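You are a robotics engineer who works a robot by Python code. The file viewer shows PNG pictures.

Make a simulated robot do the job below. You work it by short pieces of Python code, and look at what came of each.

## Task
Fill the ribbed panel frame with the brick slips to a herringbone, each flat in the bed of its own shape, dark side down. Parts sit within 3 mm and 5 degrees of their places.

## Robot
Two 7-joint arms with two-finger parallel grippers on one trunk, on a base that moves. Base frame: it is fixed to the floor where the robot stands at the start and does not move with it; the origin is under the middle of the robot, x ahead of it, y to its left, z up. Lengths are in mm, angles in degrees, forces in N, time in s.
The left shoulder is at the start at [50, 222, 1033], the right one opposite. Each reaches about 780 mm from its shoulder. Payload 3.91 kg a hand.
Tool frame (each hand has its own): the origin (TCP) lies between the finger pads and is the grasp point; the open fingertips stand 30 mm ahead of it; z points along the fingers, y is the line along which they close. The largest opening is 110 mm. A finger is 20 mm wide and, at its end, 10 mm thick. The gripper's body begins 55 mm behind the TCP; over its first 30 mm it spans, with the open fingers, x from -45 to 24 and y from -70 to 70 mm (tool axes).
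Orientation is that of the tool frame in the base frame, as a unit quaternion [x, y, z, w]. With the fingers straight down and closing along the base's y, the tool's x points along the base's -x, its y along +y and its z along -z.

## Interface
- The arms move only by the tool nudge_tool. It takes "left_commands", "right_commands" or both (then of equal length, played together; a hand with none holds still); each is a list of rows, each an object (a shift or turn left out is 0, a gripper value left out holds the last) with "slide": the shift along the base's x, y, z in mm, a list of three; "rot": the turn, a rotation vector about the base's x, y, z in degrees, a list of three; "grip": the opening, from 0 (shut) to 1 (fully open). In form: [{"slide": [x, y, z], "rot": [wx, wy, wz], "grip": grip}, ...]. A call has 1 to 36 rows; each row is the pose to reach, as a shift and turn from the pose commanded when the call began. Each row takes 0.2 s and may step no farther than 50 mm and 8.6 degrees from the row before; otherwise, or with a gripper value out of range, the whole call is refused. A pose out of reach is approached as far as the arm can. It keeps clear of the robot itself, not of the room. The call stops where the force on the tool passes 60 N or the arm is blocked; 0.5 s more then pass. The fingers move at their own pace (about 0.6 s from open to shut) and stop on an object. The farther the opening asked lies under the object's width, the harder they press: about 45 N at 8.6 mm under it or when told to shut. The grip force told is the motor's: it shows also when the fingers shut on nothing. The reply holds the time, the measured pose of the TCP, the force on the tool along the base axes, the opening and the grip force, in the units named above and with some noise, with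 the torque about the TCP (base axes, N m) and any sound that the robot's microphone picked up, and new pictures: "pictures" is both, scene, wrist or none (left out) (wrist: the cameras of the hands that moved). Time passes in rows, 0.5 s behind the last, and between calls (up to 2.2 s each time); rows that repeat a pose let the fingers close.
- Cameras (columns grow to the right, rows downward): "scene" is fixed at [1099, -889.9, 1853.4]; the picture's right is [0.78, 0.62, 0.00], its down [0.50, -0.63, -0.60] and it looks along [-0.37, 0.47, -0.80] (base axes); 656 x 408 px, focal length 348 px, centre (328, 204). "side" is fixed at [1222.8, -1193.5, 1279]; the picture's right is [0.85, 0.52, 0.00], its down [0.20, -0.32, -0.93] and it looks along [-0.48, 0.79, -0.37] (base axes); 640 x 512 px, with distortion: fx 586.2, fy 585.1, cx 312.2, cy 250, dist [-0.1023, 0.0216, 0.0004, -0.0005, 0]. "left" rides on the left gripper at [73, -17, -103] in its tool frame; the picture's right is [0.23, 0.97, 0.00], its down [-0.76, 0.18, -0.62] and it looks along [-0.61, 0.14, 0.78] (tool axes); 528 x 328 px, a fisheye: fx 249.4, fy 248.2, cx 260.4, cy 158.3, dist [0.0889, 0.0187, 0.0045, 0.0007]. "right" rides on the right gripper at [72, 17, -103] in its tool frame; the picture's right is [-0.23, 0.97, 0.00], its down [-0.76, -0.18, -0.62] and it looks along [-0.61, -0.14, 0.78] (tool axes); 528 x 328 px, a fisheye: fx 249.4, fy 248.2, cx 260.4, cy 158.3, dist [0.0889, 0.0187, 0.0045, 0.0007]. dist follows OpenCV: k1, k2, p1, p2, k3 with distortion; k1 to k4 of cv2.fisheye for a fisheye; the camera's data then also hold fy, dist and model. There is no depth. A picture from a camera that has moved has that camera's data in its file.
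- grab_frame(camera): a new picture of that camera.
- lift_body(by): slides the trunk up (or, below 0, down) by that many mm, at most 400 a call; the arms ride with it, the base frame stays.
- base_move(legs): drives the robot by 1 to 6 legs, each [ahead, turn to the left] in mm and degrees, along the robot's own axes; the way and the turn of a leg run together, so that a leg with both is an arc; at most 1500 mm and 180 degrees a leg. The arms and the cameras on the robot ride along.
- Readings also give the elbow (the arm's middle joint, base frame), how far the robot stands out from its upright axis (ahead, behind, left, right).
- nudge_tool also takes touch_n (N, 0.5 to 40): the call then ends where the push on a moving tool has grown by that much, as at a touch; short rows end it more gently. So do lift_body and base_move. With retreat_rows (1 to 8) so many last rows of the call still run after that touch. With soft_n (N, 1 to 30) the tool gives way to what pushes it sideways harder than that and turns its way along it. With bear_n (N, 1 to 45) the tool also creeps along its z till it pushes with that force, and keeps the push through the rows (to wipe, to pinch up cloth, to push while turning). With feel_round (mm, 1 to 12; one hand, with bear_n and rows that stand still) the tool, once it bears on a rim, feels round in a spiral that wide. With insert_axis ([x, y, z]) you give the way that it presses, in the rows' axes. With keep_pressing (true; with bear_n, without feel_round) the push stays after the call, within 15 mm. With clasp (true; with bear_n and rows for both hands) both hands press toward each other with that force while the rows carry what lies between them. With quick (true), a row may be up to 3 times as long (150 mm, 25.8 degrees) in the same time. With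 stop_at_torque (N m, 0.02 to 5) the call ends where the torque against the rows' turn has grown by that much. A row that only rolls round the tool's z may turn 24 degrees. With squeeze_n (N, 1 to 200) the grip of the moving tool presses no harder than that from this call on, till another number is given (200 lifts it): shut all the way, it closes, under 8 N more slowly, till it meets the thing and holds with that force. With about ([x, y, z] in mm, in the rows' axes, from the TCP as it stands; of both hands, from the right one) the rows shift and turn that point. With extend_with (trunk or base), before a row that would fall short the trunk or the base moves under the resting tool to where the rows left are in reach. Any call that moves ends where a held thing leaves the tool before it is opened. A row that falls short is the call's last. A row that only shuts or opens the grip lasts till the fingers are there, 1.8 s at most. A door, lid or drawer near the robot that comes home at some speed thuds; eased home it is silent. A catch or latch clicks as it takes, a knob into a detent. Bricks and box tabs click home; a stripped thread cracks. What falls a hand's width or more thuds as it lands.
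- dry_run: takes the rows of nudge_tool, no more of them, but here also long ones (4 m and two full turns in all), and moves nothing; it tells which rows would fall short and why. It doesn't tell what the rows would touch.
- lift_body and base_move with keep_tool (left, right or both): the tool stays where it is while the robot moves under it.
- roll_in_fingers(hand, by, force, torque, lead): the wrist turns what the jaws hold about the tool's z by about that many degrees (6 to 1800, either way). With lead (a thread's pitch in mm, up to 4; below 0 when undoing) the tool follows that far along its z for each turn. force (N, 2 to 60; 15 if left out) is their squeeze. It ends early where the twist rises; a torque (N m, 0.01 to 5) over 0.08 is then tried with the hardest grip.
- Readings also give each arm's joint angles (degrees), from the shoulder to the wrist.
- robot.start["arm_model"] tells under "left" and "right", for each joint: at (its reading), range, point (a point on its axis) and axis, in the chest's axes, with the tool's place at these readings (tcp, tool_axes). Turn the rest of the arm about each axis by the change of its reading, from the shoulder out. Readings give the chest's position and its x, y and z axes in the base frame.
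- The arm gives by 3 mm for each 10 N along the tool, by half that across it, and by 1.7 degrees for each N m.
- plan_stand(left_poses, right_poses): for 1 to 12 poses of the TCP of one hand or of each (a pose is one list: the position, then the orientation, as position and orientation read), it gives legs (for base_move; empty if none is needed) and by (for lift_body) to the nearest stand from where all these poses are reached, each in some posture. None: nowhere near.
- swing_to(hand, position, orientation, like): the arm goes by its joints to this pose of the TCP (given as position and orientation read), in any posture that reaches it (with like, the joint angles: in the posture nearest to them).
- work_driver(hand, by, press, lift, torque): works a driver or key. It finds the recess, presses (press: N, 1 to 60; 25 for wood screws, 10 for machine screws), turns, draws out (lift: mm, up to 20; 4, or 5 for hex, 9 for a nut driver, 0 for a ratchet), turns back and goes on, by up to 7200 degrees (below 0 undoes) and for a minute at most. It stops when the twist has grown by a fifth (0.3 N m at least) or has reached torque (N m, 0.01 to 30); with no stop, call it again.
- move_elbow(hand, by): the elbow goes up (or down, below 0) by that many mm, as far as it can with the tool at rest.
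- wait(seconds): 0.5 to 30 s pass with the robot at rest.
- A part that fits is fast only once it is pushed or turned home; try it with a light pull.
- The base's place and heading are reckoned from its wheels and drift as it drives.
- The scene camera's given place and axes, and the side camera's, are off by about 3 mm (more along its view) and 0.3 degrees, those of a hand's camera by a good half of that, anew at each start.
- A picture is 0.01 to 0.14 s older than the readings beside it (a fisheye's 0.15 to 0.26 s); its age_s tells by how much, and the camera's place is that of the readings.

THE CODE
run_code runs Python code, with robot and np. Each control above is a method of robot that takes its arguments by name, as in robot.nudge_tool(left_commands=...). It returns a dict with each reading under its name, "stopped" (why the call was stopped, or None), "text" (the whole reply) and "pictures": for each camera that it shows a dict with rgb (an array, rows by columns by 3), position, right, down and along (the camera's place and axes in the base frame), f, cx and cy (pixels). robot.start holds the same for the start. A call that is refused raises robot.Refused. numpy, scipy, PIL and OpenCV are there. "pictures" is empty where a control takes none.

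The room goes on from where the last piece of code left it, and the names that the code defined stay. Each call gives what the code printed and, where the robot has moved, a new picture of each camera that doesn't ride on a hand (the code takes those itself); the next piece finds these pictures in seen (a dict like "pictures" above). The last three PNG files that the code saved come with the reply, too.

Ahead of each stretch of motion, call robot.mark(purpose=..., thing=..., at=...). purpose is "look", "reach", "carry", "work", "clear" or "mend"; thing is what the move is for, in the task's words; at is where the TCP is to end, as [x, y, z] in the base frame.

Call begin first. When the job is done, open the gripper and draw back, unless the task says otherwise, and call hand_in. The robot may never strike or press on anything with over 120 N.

Request:
begin()

```text
The code runs in /workdir/runs/start0.
time: 0.0
left_position: [396.9, 75.1, 1075.6]
left_orientation: [0.0, 1.0, 0.0, 0.0]
left_contact_force: [0.4, -0.8, 0.8]
left_moment: [-0.03, 0.01, -0.02]
left_gripper_width: 110.3
left_finger_force: 0.0
left_joint angles: [113.6, 23.4, -76.1, 89.8, -66.7, 112.1, -106.1]
left_elbow: [303.8, 325.0, 1152.2]
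right_position: [226.8, -163.0, 1159.3]
right_orientation: [0.0, 1.0, 0.001, 0.001]
right_contact_force: [-0.8, -0.4, -0.2]
right_moment: [0.0, 0.02, -0.03]
right_gripper_width: 110.1
right_finger_force: 0.3
right_joint angles: [-1.2, 141.9, 55.2, 110.6, -22.1, 100.6, -123.3]
right_elbow: [67.9, -395.0, 1278.2]
trunk travel left (down, up): [-275.0, 207.0]
robot x, y, heading: [-1.0, -2.1, 0.2]
stands out: [442.0, 293.0, 389.0, 463.0]
chest position: [-1.1, -0.3, 1032.9]
chest axes: [[1.0, 0.0, 0.0], [0.0, 1.0, 0.0], [0.0, 0.0, 1.0]]
at 0 s; pictures: scene, side
```

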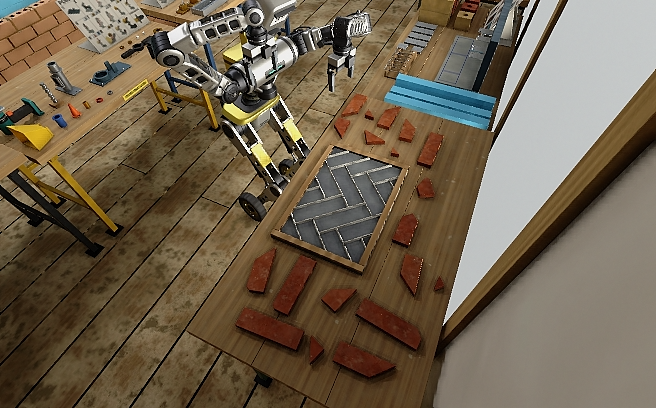

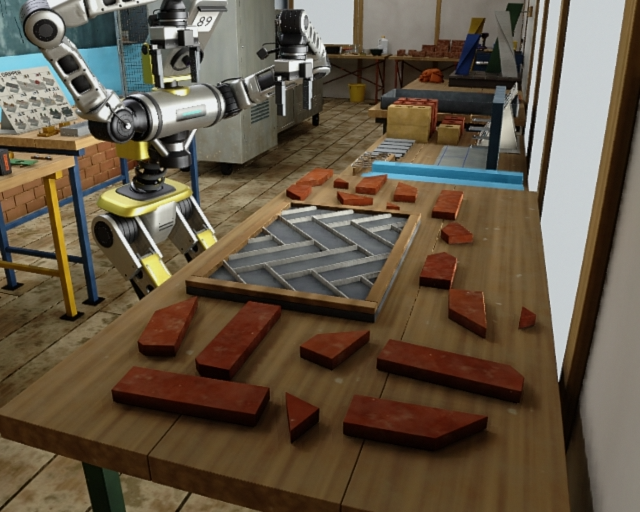

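```python
import cv2, json
from PIL import Image
print(robot.start.keys())
for k,v in robot.start.items():
    if k not in ('pictures','text'): print(k, v)
for k,p in robot.start['pictures'].items():
    print(k,{a:(b if a!='rgb' else b.shape) for a,b in p.items()})
def save(name,a,s=1,box=None):
    a=np.asarray(a)
    if box: a=a[box[1]:box[3],box[0]:box[2]]
    if s!=1: a=cv2.resize(a,None,fx=s,fy=s,interpolation=cv2.INTER_CUBIC)
    Image.fromarray(a).save(name)
save('a.png',robot.start['pictures']['scene']['rgb'],4,(210,70,500,400))
save('b.png',robot.start['pictures']['side']['rgb'],3,(90,150,560,460))
L=robot.grab_frame(camera='left');R=robot.grab_frame(camera='right')
print(L.keys())
save('c.png',np.vstack([L['pictures']['left']['rgb'],R['pictures']['right']['rgb']]),2)
print({a:(b if a!='rgb' else b.shape) for a,b in L['pictures']['left'].items()})
```

```text
dict_keys(['stopped', 'text', 'time', 'left_position', 'left_orientation', 'left_contact_force', 'left_moment', 'left_gripper_width', 'left_finger_force', 'left_joint angles', 'left_elbow', 'right_position', 'right_orientation', 'right_contact_force', 'right_moment', 'right_gripper_width', 'right_finger_force', 'right_joint angles', 'right_elbow', 'trunk travel left (down, up)', 'robot x, y, heading', 'stands out', 'chest position', 'chest axes', 'pictures', 'arm_model'])
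stopped None
time 0.0
left_position [396.9, 75.1, 1075.6]
left_orientation [0.0, 1.0, 0.0, 0.0]
left_contact_force [0.4, -0.8, 0.8]
left_moment [-0.03, 0.01, -0.02]
left_gripper_width 110.3
left_finger_force 0.0
left_joint angles [113.6, 23.4, -76.1, 89.8, -66.7, 112.1, -106.1]
left_elbow [303.8, 325.0, 1152.2]
right_position [226.8, -163.0, 1159.3]
right_orientation [0.0, 1.0, 0.001, 0.001]
right_contact_force [-0.8, -0.4, -0.2]
right_moment [0.0, 0.02, -0.03]
right_gripper_width 110.1
right_finger_force 0.3
right_joint angles [-1.2, 141.9, 55.2, 110.6, -22.1, 100.6, -123.3]
right_elbow [67.9, -395.0, 1278.2]
trunk travel left (down, up) [-275.0, 207.0]
robot x, y, heading [-1.0, -2.1, 0.2]
stands out [442.0, 293.0, 389.0, 463.0]
chest position [-1.1, -0.3, 1032.9]
chest axes [[1.0, 0.0, 0.0], [0.0, 1.0, 0.0], [0.0, 0.0, 1.0]]
arm_model {'left': {'at': [113.61, 23.38, -76.07, 89.83, -66.72, 112.05, -106.15], 'range': [[-66.0, 170.0], [-23.0, 147.0], [-147.0, 147.0], [2.0, 144.0], [-164.0, 164.0], [-115.0, 115.0], [-172.0, 172.0]], 'point': [[50.0, 157.8, 0.0], [50.0, 222.2, 0.0], [125.1, 257.7, 32.8], [305.4, 322.5, 116.9], [346.1, 248.5, 158.9], [396.8, 74.3, 232.5], [396.9, 74.3, 177.5]], 'axis': [[0.0, -1.0, 0.0], [-0.4005, 0.0, 0.9163], [-0.841, -0.3969, -0.3676], [0.4763, -0.221, -0.8511], [-0.259, 0.8897, -0.376], [0.9601, 0.2797, 0.0003], [-0.0005, 0.0005, 1.0]], 'slides': [False, False, False, False, False, False, False], 'tcp': [396.9, 74.2, 42.5], 'tool_axes': [[-1.0, -0.0016, -0.0005], [-0.0016, 1.0, -0.0005], [0.0005, -0.0005, -1.0]]}, 'right': {'at': [-1.24, 141.9, 55.17, 110.58, -22.11, 100.58, -123.25], 'range': [[-66.0, 170.0], [-23.0, 147.0], [-147.0, 147.0], [2.0, 144.0], [-164.0, 164.0], [-115.0, 115.0], [-172.0, 172.0]], 'point': [[50.0, -157.8, 0.0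], [50.0, -222.2, 0.0], [51.5, -277.3, 70.2], [66.7, -392.9, 244.0], [120.8, -324.2, 279.4], [226.3, -163.3, 315.8], [226.4, -163.2, 260.8]], 'axis': [[0.0, -1.0, 0.0], [-0.9998, 0.0, 0.0217], [0.0171, -0.617, 0.7868], [-0.813, 0.4495, 0.3701], [0.5389, 0.8216, 0.1859], [-0.8362, 0.5484, 0.0003], [0.001, 0.0022, -1.0]], 'slides': [False, False, False, False, False, False, False], 'tcp': [226.5, -162.9, 125.8], 'tool_axes': [[-1.0, 0.0001, -0.001], [0.0001, 1.0, 0.0022], [0.001, 0.0022, -1.0]]}}
scene {'position': array([1099. , -889.9, 1853.4]), 'right': array([0.7827, 0.6224, 0.    ]), 'down': array([ 0.4993, -0.6279, -0.597 ]), 'along': array([-0.3716,  0.4673, -0.8022]), 'f': 347.6, 'cx': 328.0, 'cy': 204.0, 'age_s': 0.042, 'rgb': (408, 656, 3)}
right {'position': array([ 154.9, -146.6, 1262. ]), 'right': array([0.2275, 0.9738, 0.0018]), 'down': array([ 0.7605, -0.1788,  0.6241]), 'along': array([ 0.6081, -0.1406, -0.7813]), 'f': 249.4, 'cx': 260.4, 'cy': 158.3, 'fy': 248.2, 'dist': array([0.0889, 0.0187, 0.0045, 0.0007]), 'model': 'fisheye', 'age_s': 0.194, 'rgb': (328, 528, 3)}
left {'position': array([ 323.9,   56.5, 1179.5]), 'right': array([-2.284e-01,  9.736e-01, -2.000e-04]), 'down': array([0.7611, 0.1788, 0.6235]), 'along': array([ 0.607 ,  0.1423, -0.7819]), 'f': 249.4, 'cx': 260.4, 'cy': 158.3, 'fy': 248.2, 'dist': array([0.0889, 0.0187, 0.0045, 0.0007]), 'model': 'fisheye', 'age_s': 0.21, 'rgb': (328, 528, 3)}
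side {'position': array([ 1222.8, -1193.5,  1279. ]), 'right': array([0.8528, 0.5222, 0.    ]), 'down': array([ 0.1956, -0.3195, -0.9272]), 'along': array([-0.4842,  0.7907, -0.3746]), 'f': 586.2, 'cx': 312.2, 'cy': 250.0, 'fy': 585.1, 'dist': array([-0.1023,  0.0216,  0.0004, -0.0005,  0.    ]), 'model': 'radial', 'age_s': 0.028, 'rgb': (512, 640, 3)}
dict_keys(['stopped', 'text', 'taken', 'pictures'])
{'position': array([ 323.9,   56.5, 1179.5]), 'right': array([-2.284e-01,  9.736e-01, -2.000e-04]), 'down': array([0.7611, 0.1788, 0.6235]), 'along': array([ 0.607 ,  0.1423, -0.7819]), 'f': 249.4, 'cx': 260.4, 'cy': 158.3, 'fy': 248.2, 'dist': array([0.0889, 0.0187, 0.0045, 0.0007]), 'model': 'fisheye', 'age_s': 0.21, 'rgb': (328, 528, 3)}
at 0 s; pictures: a.png, b.png, c.png
```

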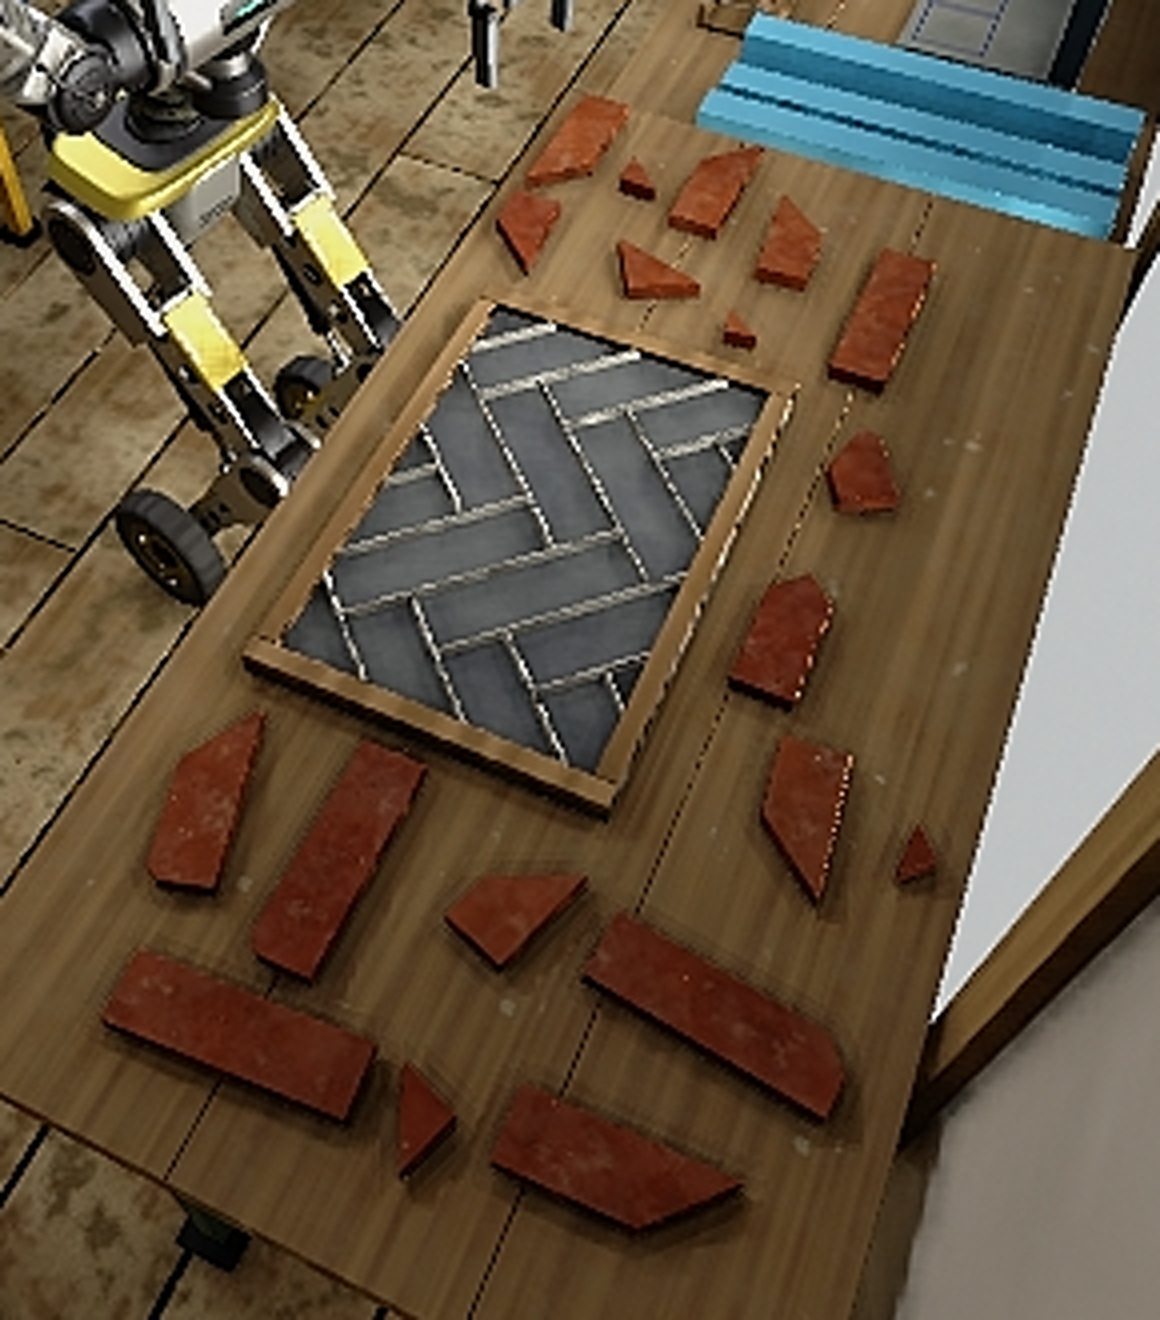

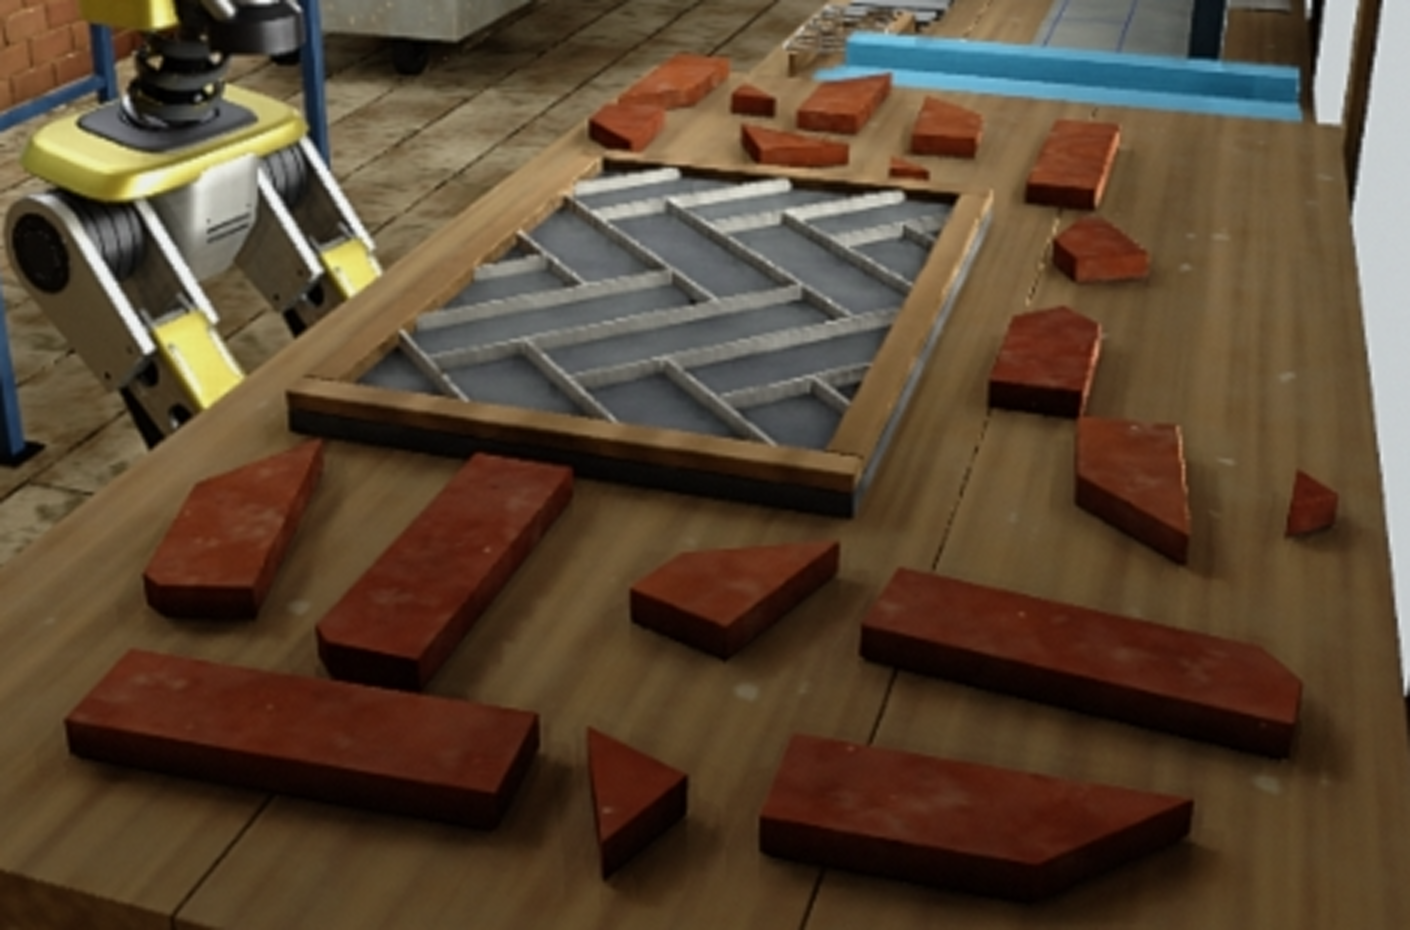

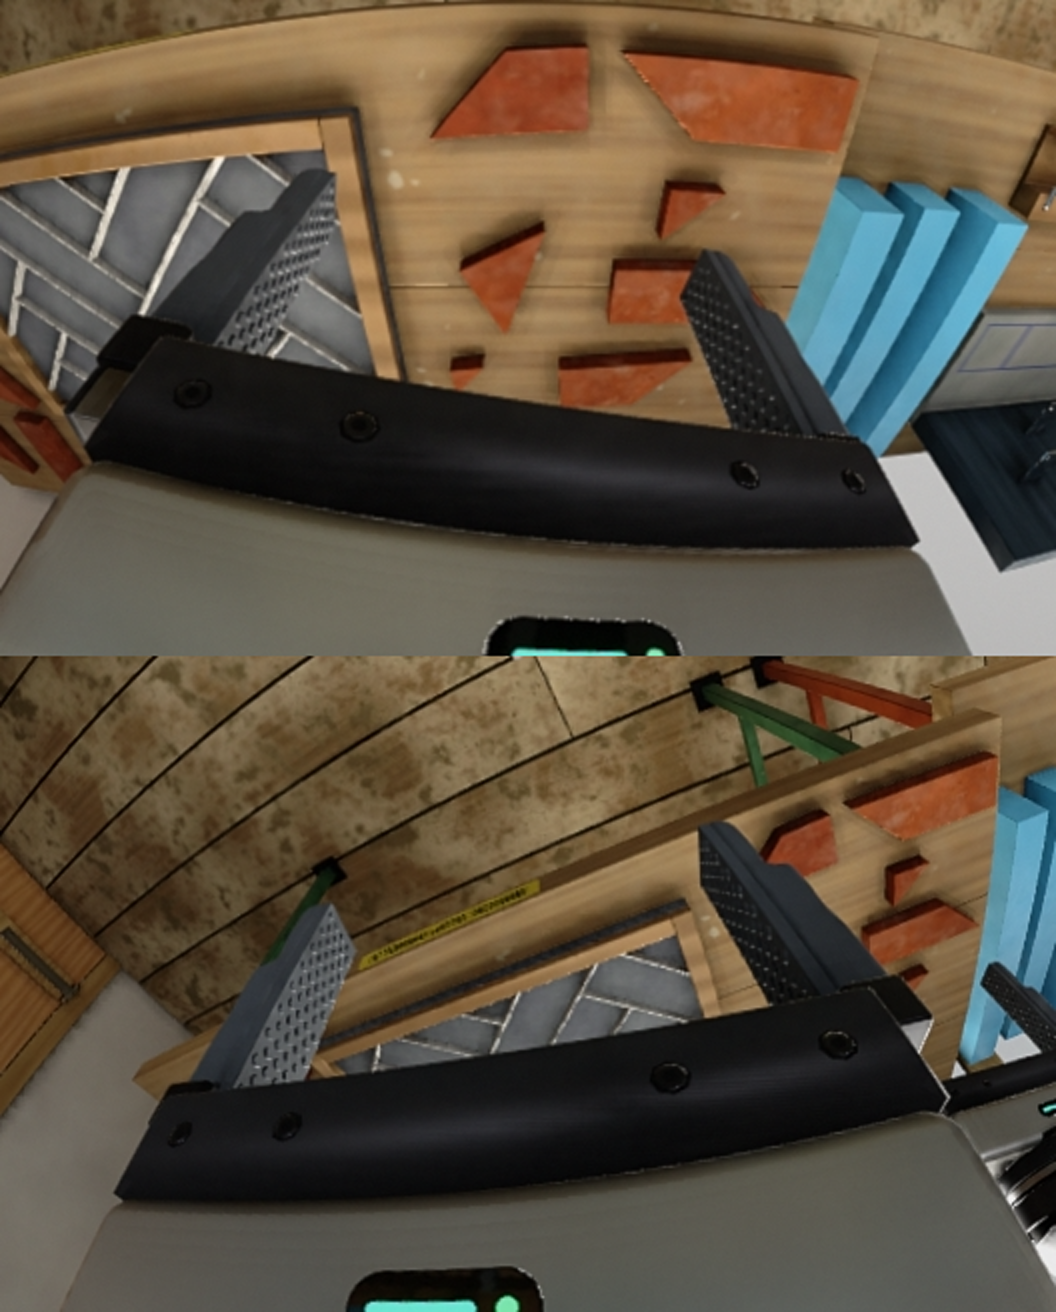

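```python
from scipy.spatial.transform import Rotation as Rot
from scipy.optimize import least_squares
def avg(cam,n=12):
    ps=[robot.grab_frame(camera=cam)['pictures'][cam] for _ in range(n)]
    p=dict(ps[0]); p['rgb']=np.mean([q['rgb'].astype(np.float32) for q in ps],0)
    for k in ('position','right','down','along'): p[k]=np.mean([q[k] for q in ps],0)
    return p
S0=avg('scene');D0=avg('side');L0=avg('left',8);R0=avg('right',8)
def camR(p):
    M=np.array([p['right'],p['down'],p['along']],float)
    u,s,vt=np.linalg.svd(M); return u@vt
def proj(p,X):
    X=np.asarray(X,float); c=(X-p['position'])@camR(p).T
    fx=p['f'];fy=p.get('fy',fx);m=p.get('model')
    if m=='fisheye':
        r=np.hypot(c[...,0],c[...,1])+1e-12; th=np.arctan2(r,c[...,2]);k=p['dist']
        td=th*(1+k[0]*th**2+k[1]*th**4+k[2]*th**6+k[3]*th**8)
        x=c[...,0]/r*td;y=c[...,1]/r*td
    else:
        x=c[...,0]/c[...,2];y=c[...,1]/c[...,2]
        if m=='radial':
            k1,k2,p1,p2,k3=p['dist'];r2=x*x+y*y;g=1+k1*r2+k2*r2**2+k3*r2**3
            x,y=x*g+2*p1*x*y+p2*(r2+2*x*x),y*g+p1*(r2+2*y*y)+2*p2*x*y
    return np.stack([fx*x+p['cx'],fy*y+p['cy']],-1)
def ray(p,uv):
    uv=np.asarray(uv,float);fx=p['f'];fy=p.get('fy',fx);m=p.get('model')
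    x=(uv[...,0]-p['cx'])/fx;y=(uv[...,1]-p['cy'])/fy
    if m=='fisheye':
        td=np.hypot(x,y)+1e-12;k=p['dist'];th=td.copy()
        for _ in range(20):
            f=th*(1+k[0]*th**2+k[1]*th**4+k[2]*th**6+k[3]*th**8)-td
            th=th-f/(1+3*k[0]*th**2+5*k[1]*th**4+7*k[2]*th**6+9*k[3]*th**8)
        c=np.stack([x/td*np.sin(th),y/td*np.sin(th),np.cos(th)],-1)
    else:
        if m=='radial':
            k1,k2,p1,p2,k3=p['dist'];x0,y0=x.copy(),y.copy()
            for _ in range(20):
                r2=x*x+y*y;g=1+k1*r2+k2*r2**2+k3*r2**3
                x,y=(x0-2*p1*x*y-p2*(r2+2*x*x))/g,(y0-p1*(r2+2*y*y)-2*p2*x*y)/g
        c=np.stack([x,y,np.ones_like(x)],-1);c/=np.linalg.norm(c,axis=-1,keepdims=True)
    return c@camR(p)
def onz(p,uv,z):
    d=ray(p,uv);t=(z-p['position'][2])/d[...,2];return p['position']+d*t[...,None]
def tri(obs):
    A=np.zeros((3,3));b=np.zeros(3)
    for p,uv in obs:
        d=ray(p,uv);M=np.eye(3)-np.outer(d,d);A+=M;b+=M@p['position']
    X=np.linalg.solve(A,b)
    return X,[np.round(proj(p,X)-uv,1) for p,uv in obs]
def s4(u,v): return np.array([210+(u+.5)/4-.5,70+(v+.5)/4-.5])
def d3(u,v): return np.array([90+(u+.5)/3-.5,150+(v+.5)/3-.5])
for a,b in [((743,1185),(1192,800)),((586,877),(838,542)),((264,712),(322,440)),((405,1060),(588,727)),((141,949),(131,650)),((243,655),(288,391)),((614,806),(856,480)),((797,386),(993,191)),((620,240),(742,123)),((762,147),(891,73))]:
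    print(tri([(S0,s4(*a)),(D0,d3(*b))]))
```

```text
(array([1109.78930648, -614.24204988,  844.71929131]), [array([-0.4, -0.2]), array([0.9, 0.1])])
(array([ 899.58418183, -502.41963255,  844.01003962]), [array([-0.4, -0.1]), array([0.7, 0.1])])
(array([ 607.18283831, -551.7261819 ,  844.84614542]), [array([-0.4, -0. ]), array([0.7, 0.1])])
(array([ 878.92268915, -692.93734954,  842.79700211]), [array([-0.4, -0.1]), array([0.9, 0.1])])
(array([ 673.64944572, -753.87249673,  842.82541638]), [array([-0.5,  0. ]), array([1. , 0.1])])
(array([ 558.88883536, -525.64380291,  852.61164922]), [array([-0.4, -0. ]), array([0.8, 0.1])])
(array([ 881.54597317, -442.03475364,  846.31365128]), [array([-0.8, -0.2]), array([1.6, 0.1])])
(array([766.50347582,  34.87266308, 851.24126421]), [array([-0.3, -0.1]), array([0.4, 0. ])])
(array([507.59432254, 102.6858229 , 849.15562363]), [array([-0.5, -0.1]), array([0.8, 0.1])])
(array([543.7402567 , 333.58011094, 848.17935242]), [array([-0.4, -0.1]), array([0.6, 0. ])])
at 0 s; pictures: none, as the robot has not moved
```

```python
def ortho(p,z,x0,x1,y0,y1,s=1.0,grid=None,gain=1.0):
    # image: columns = +x, rows = -y (true view from above)
    xs=np.arange(x0,x1,1/s);ys=np.arange(y1,y0,-1/s)
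    X,Y=np.meshgrid(xs,ys);P=np.stack([X,Y,np.full_like(X,z)],-1)
    uv=proj(p,P).astype(np.float32)
    im=cv2.remap(np.asarray(p['rgb'],np.float32),uv[...,0],uv[...,1],cv2.INTER_CUBIC)
    im=np.clip(im*gain,0,255).astype(np.uint8).copy()
    if grid:
        for x in np.arange(np.ceil(x0/grid)*grid,x1,grid):
            u=int(round((x-x0)*s));cv2.line(im,(u,0),(u,8),(255,255,0),1);cv2.putText(im,str(int(x)),(u-12,20),0,0.35,(255,255,0),1)
            for y in np.arange(np.ceil(y0/grid)*grid,y1,grid):
                v=int(round((y1-y)*s));cv2.drawMarker(im,(u,v),(0,255,255),0,5,1)
        for y in np.arange(np.ceil(y0/grid)*grid,y1,grid):
            v=int(round((y1-y)*s));cv2.putText(im,str(int(y)),(2,v+4),0,0.35,(255,255,0),1)
    return im
save('a.png',ortho(S0,845,250,1200,-900,420,1.1,100,1.4))
save('b.png',ortho(D0,845,250,1200,-900,420,1.1,100,1.4))
save('c.png',ortho(S0,850,400,950,-580,100,2,50,1.4))
```

```text
at 0 s; pictures: a.png, b.png, c.png
```

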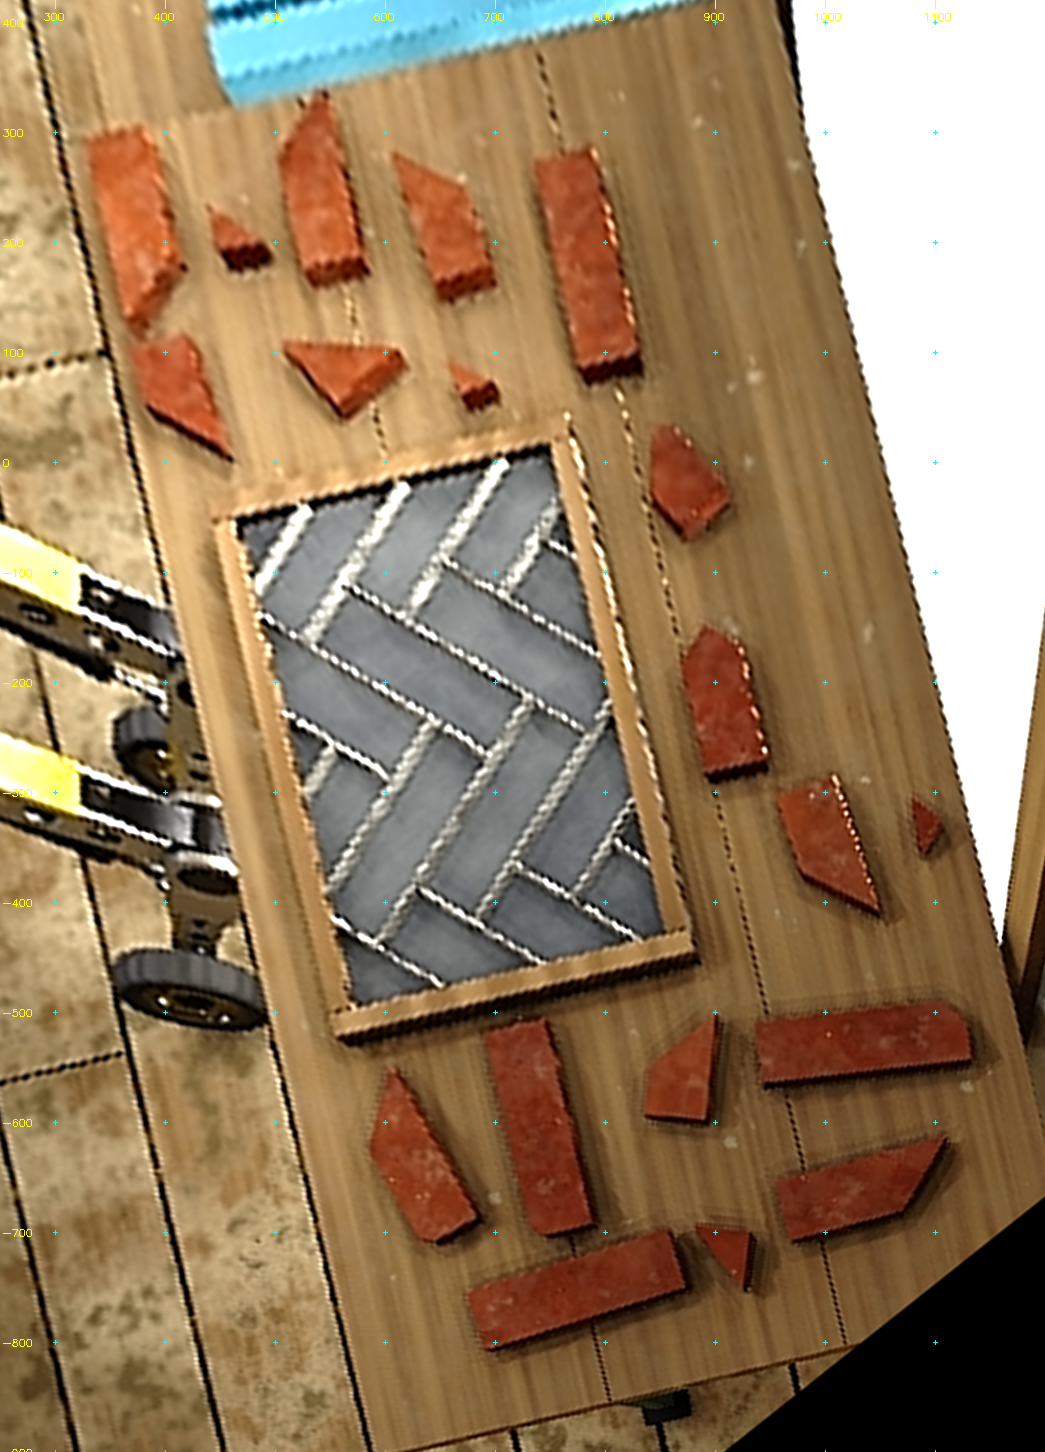

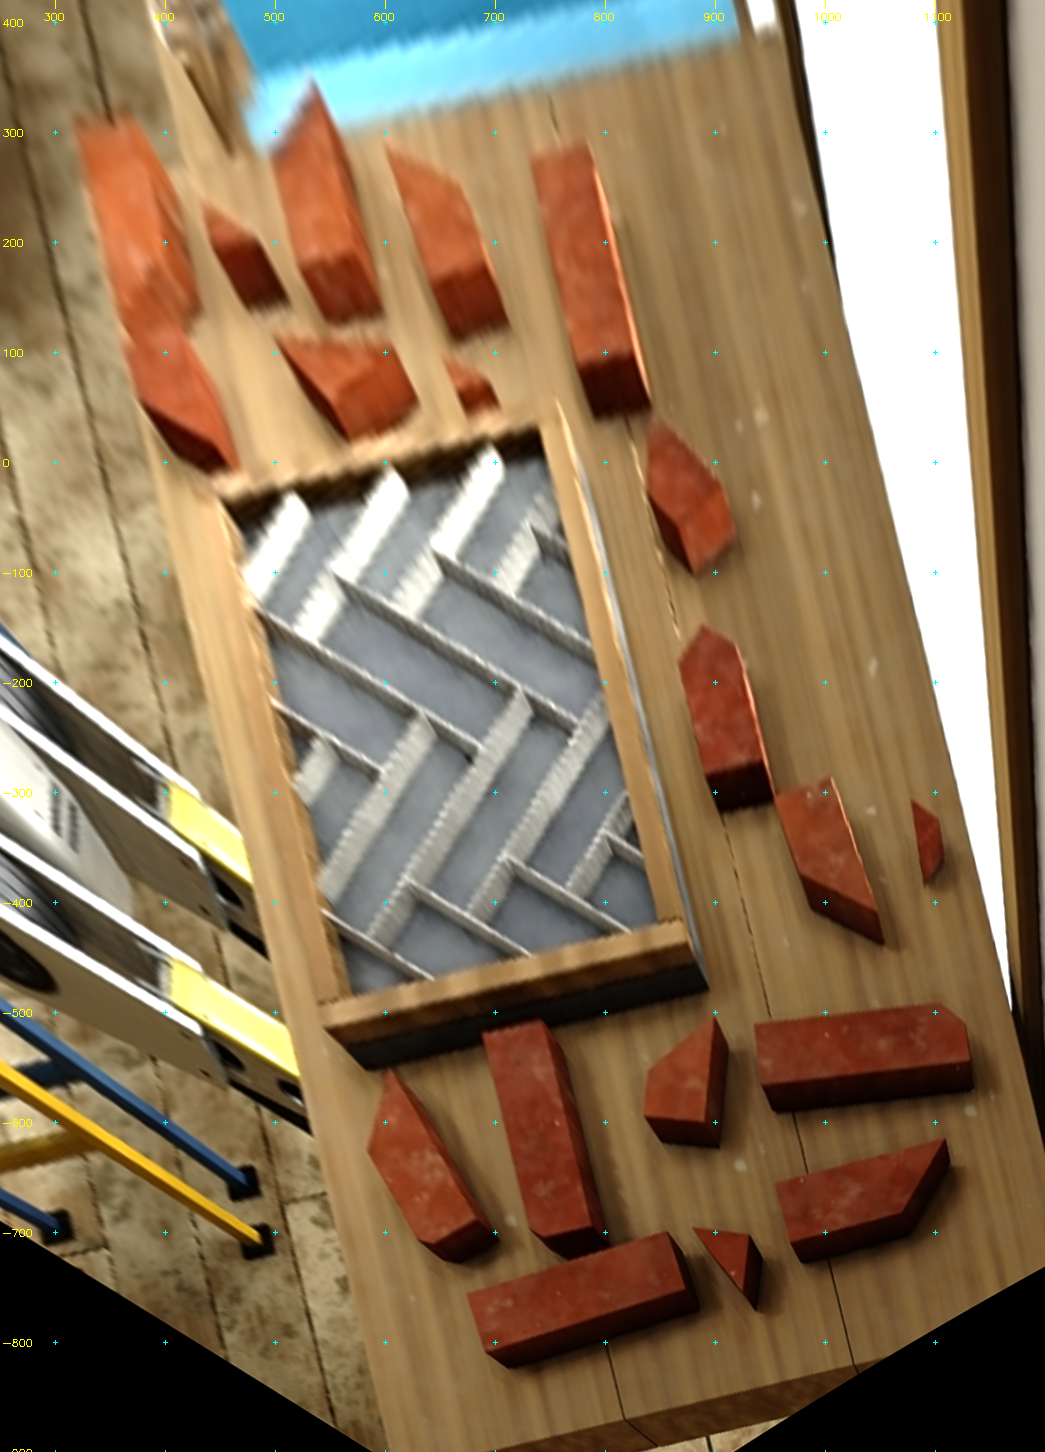

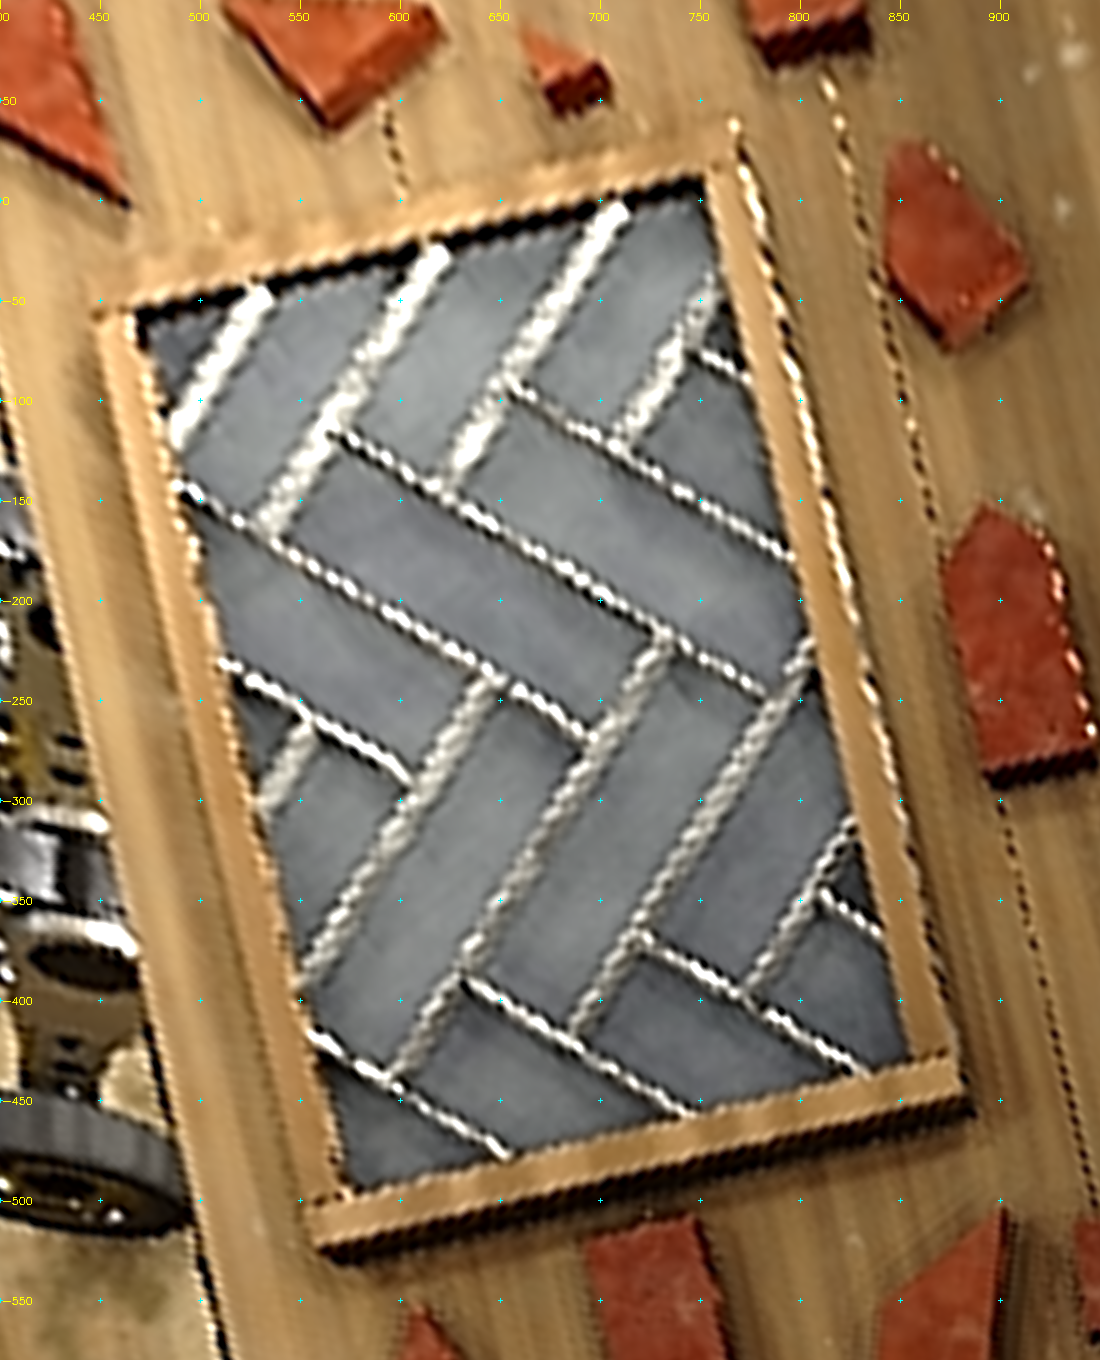

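```python
u8=lambda p,g=1.0:np.clip(np.asarray(p['rgb'],np.float32)*g,0,255).astype(np.uint8)
save('a.png',u8(S0,1.2),5,(140,0,390,240))
save('b.png',u8(D0,1.2),3,(0,0,340,330))
save('c.png',u8(R0,1.2),3,(0,0,528,230))
```

```text
at 0 s; pictures: a.png, b.png, c.png
```

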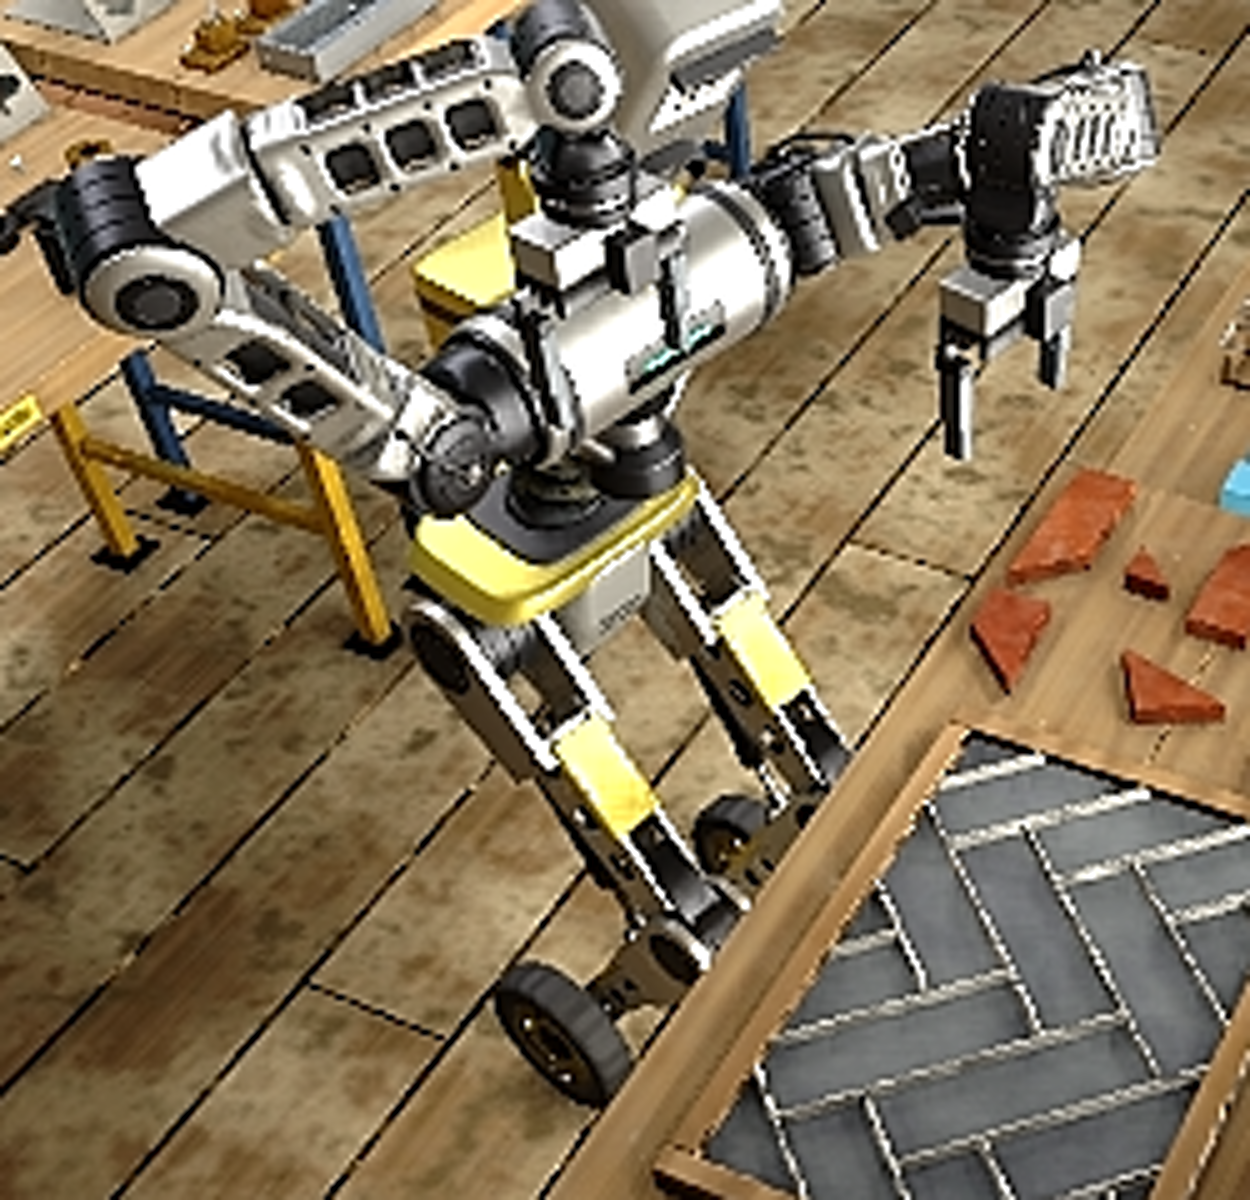

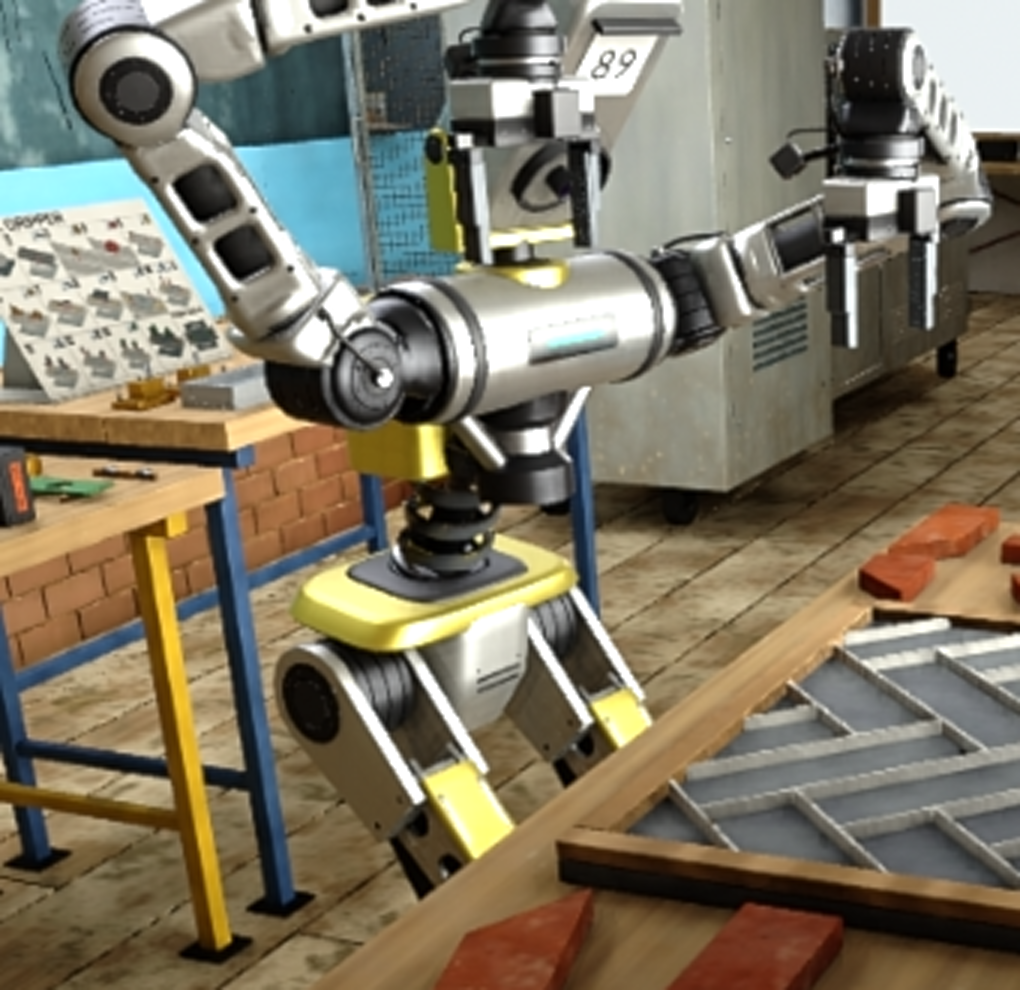

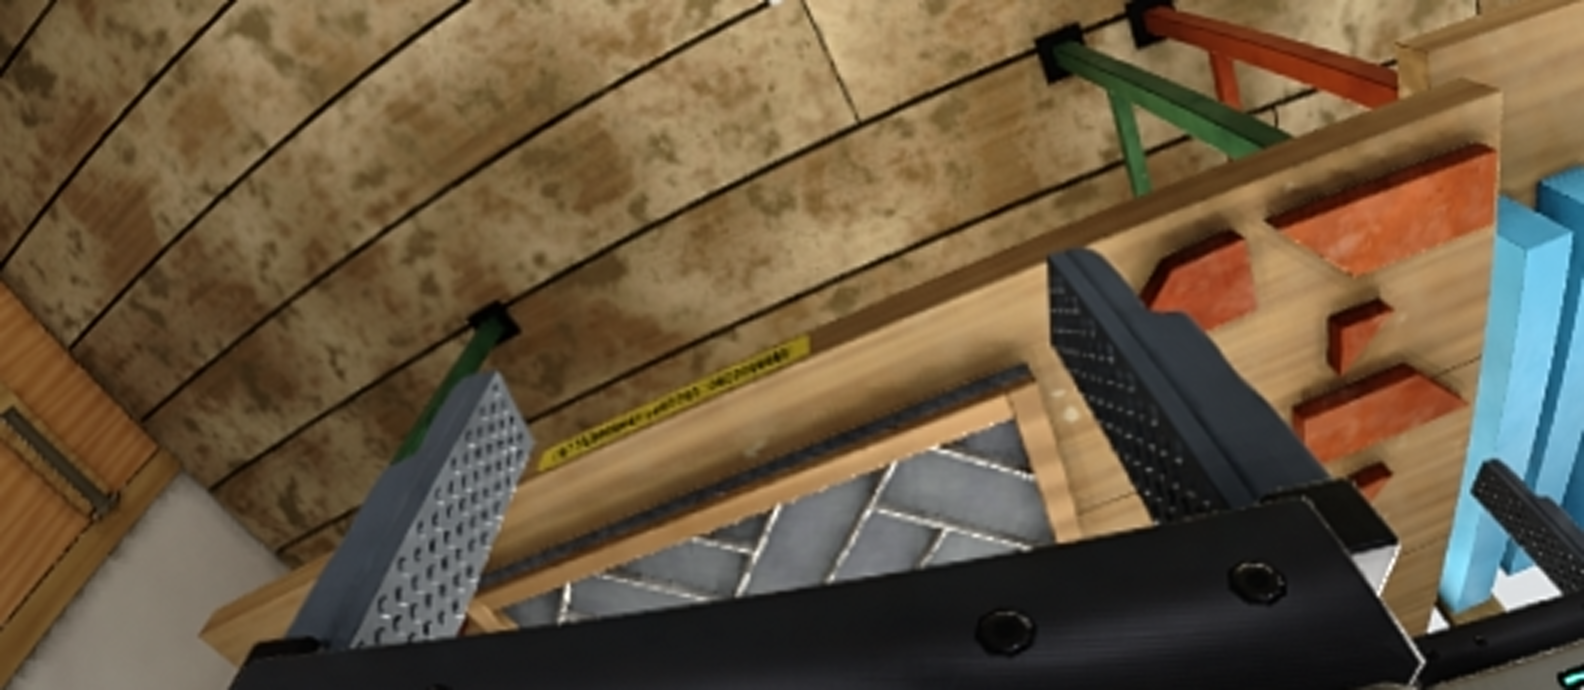

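```python
def s5(u,v): return np.array([140+(u+.5)/5-.5,(v+.5)/5-.5])
def e3(u,v): return np.array([(u+.5)/3-.5,(v+.5)/3-.5])
np.set_printoptions(precision=1,suppress=True,linewidth=160)
for n,a,b in [('pelvis FR',(520,615),(395,645)),('pelvis FL',(697,485),(575,578)),('lidar bottom',(640,490),(535,500)),('chest plate',(675,345),(575,338)),('thigh yel top',(578,730),(450,770)),('hip',(440,655),(312,700)),('shoulder',(455,465),(375,378))]:
    print(n,tri([(S0,s5(*a)),(D0,e3(*b))]))
print('wheel',onz(S0,s5(555,1045),100), 'knee',[onz(S0,s5(678,955),z) for z in (250,300,350)])
th=np.radians(13.3);U=np.array([np.cos(th),np.sin(th),0]);V=np.array([-np.sin(th),np.cos(th),0])
uvw=lambda X:np.array([X@U,X@V,X[2]])
for n,a,z in [('leg1',(1060,52),0),('leg2',(495,320),0),('corner L',(1500,92),826),('corner R',(202,635),826),('edge',(810,352),826)]:
    X=onz(R0,e3(*a),z);print(n,X,uvw(X))
for a in [(187,331),(438,408),(497,133)]:
    X=onz(S0,np.array(a,float),826);print(a,X,uvw(X))
def qdown(yaw): return (Rot.from_euler('z',yaw,degrees=True)*Rot.from_quat([0,1,0,0])).as_quat().tolist()
for P in [[1092,-330,862],[1040,-530,862],[1020,-660,862],[785,190,862]]:
    print(P,robot.plan_stand(right_poses=[P+qdown(13)])['text'])
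```

```text
pelvis FR (array([ -30.8, -123.1,  753.8]), [array([-0.8, -0.1]), array([1.4, 0.2])])
pelvis FL (array([-33.1, 127.9, 756. ]), [array([-0.4, -0.1]), array([0.7, 0.1])])
lidar bottom (array([ 69.9, -29.8, 887.4]), [array([0.2, 0. ]), array([-0.3, -0. ])])
chest plate (array([ 115.6,   -7.8, 1037.7]), [array([-0.2, -0. ]), array([0.2, 0. ])])
thigh yel top (array([  25.4, -125.1,  638.5]), [array([-0.4, -0. ]), array([0.6, 0.1])])
hip (array([-100.4, -175.4,  701.6]), [array([-0.4, -0. ]), array([0.7, 0.1])])
shoulder (array([  94.3, -226.6, 1034.6]), [array([0.5, 0.1]), array([-0.8, -0.1])])
wheel [ -68.2 -196.5  100. ] knee [array([ 50.1, -73.1, 250. ]), array([ 82.8, -98.5, 300. ]), array([ 115.5, -124. ,  350. ])]
leg1 [386.2 260.2   0. ] [435.7 164.4   0. ]
leg2 [ 634.9 -824.     0. ] [ 428.3 -947.9    0. ]
corner L [286.4 307.7 826. ] [349.5 233.5 826. ]
corner R [ 567.4 -898.   826. ] [  345.6 -1004.5   826. ]
edge [ 395.7 -183.1  826. ] [ 342.9 -269.2  826. ]
(187, 331) [ 588.8 -904.6  826. ] [  364.9 -1015.8   826. ]
(438, 408) [1249.8 -626.3  826. ] [1072.2 -897.   826. ]
(497, 133) [958.5 466.6 826. ] [1040.1  233.5  826. ]
[1092, -330, 862] legs: None
by: None
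[1040, -530, 862] legs: [[0.0, -63.4], [670.8, 0.0], [0.0, 153.4]]
by: 0.0
[1020, -660, 862] legs: [[0.0, -63.4], [670.8, 0.0], [0.0, 123.4]]
by: 0.0
[785, 190, 862] legs: [[150.0, 0.0], [0.0, 90.0]]
by: 0.0
at 0 s; pictures: scene, side
```

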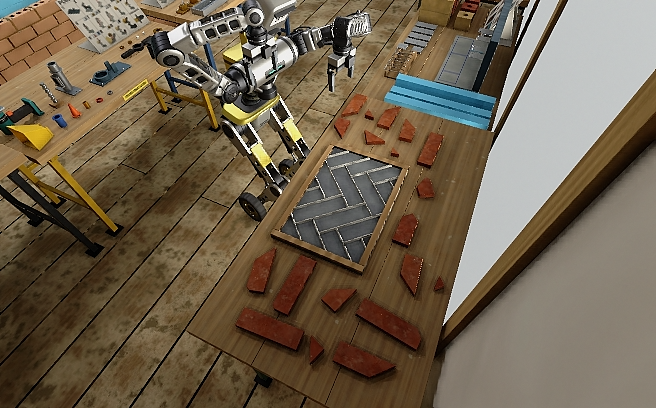

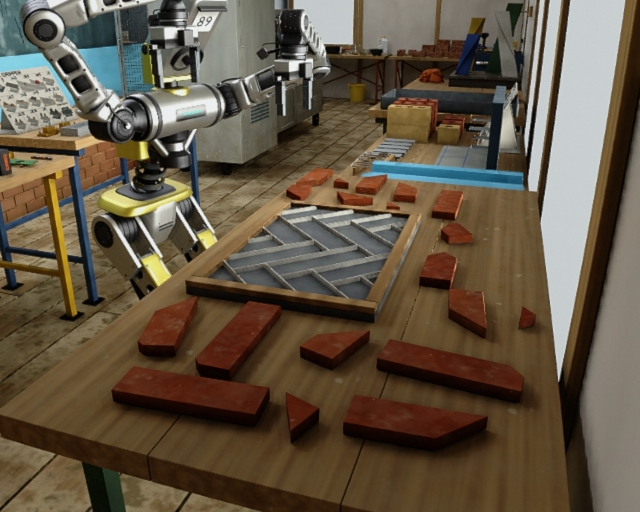

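```python
save('a.png',ortho(L0,845,300,760,-330,360,2,50,1.1))
save('b.png',u8(L0,1.1),6,(0,40,220,220))
save('c.png',u8(D0,1.5),6,(180,195,430,330))
```

```text
at 0 s; pictures: a.png, b.png, c.png
```

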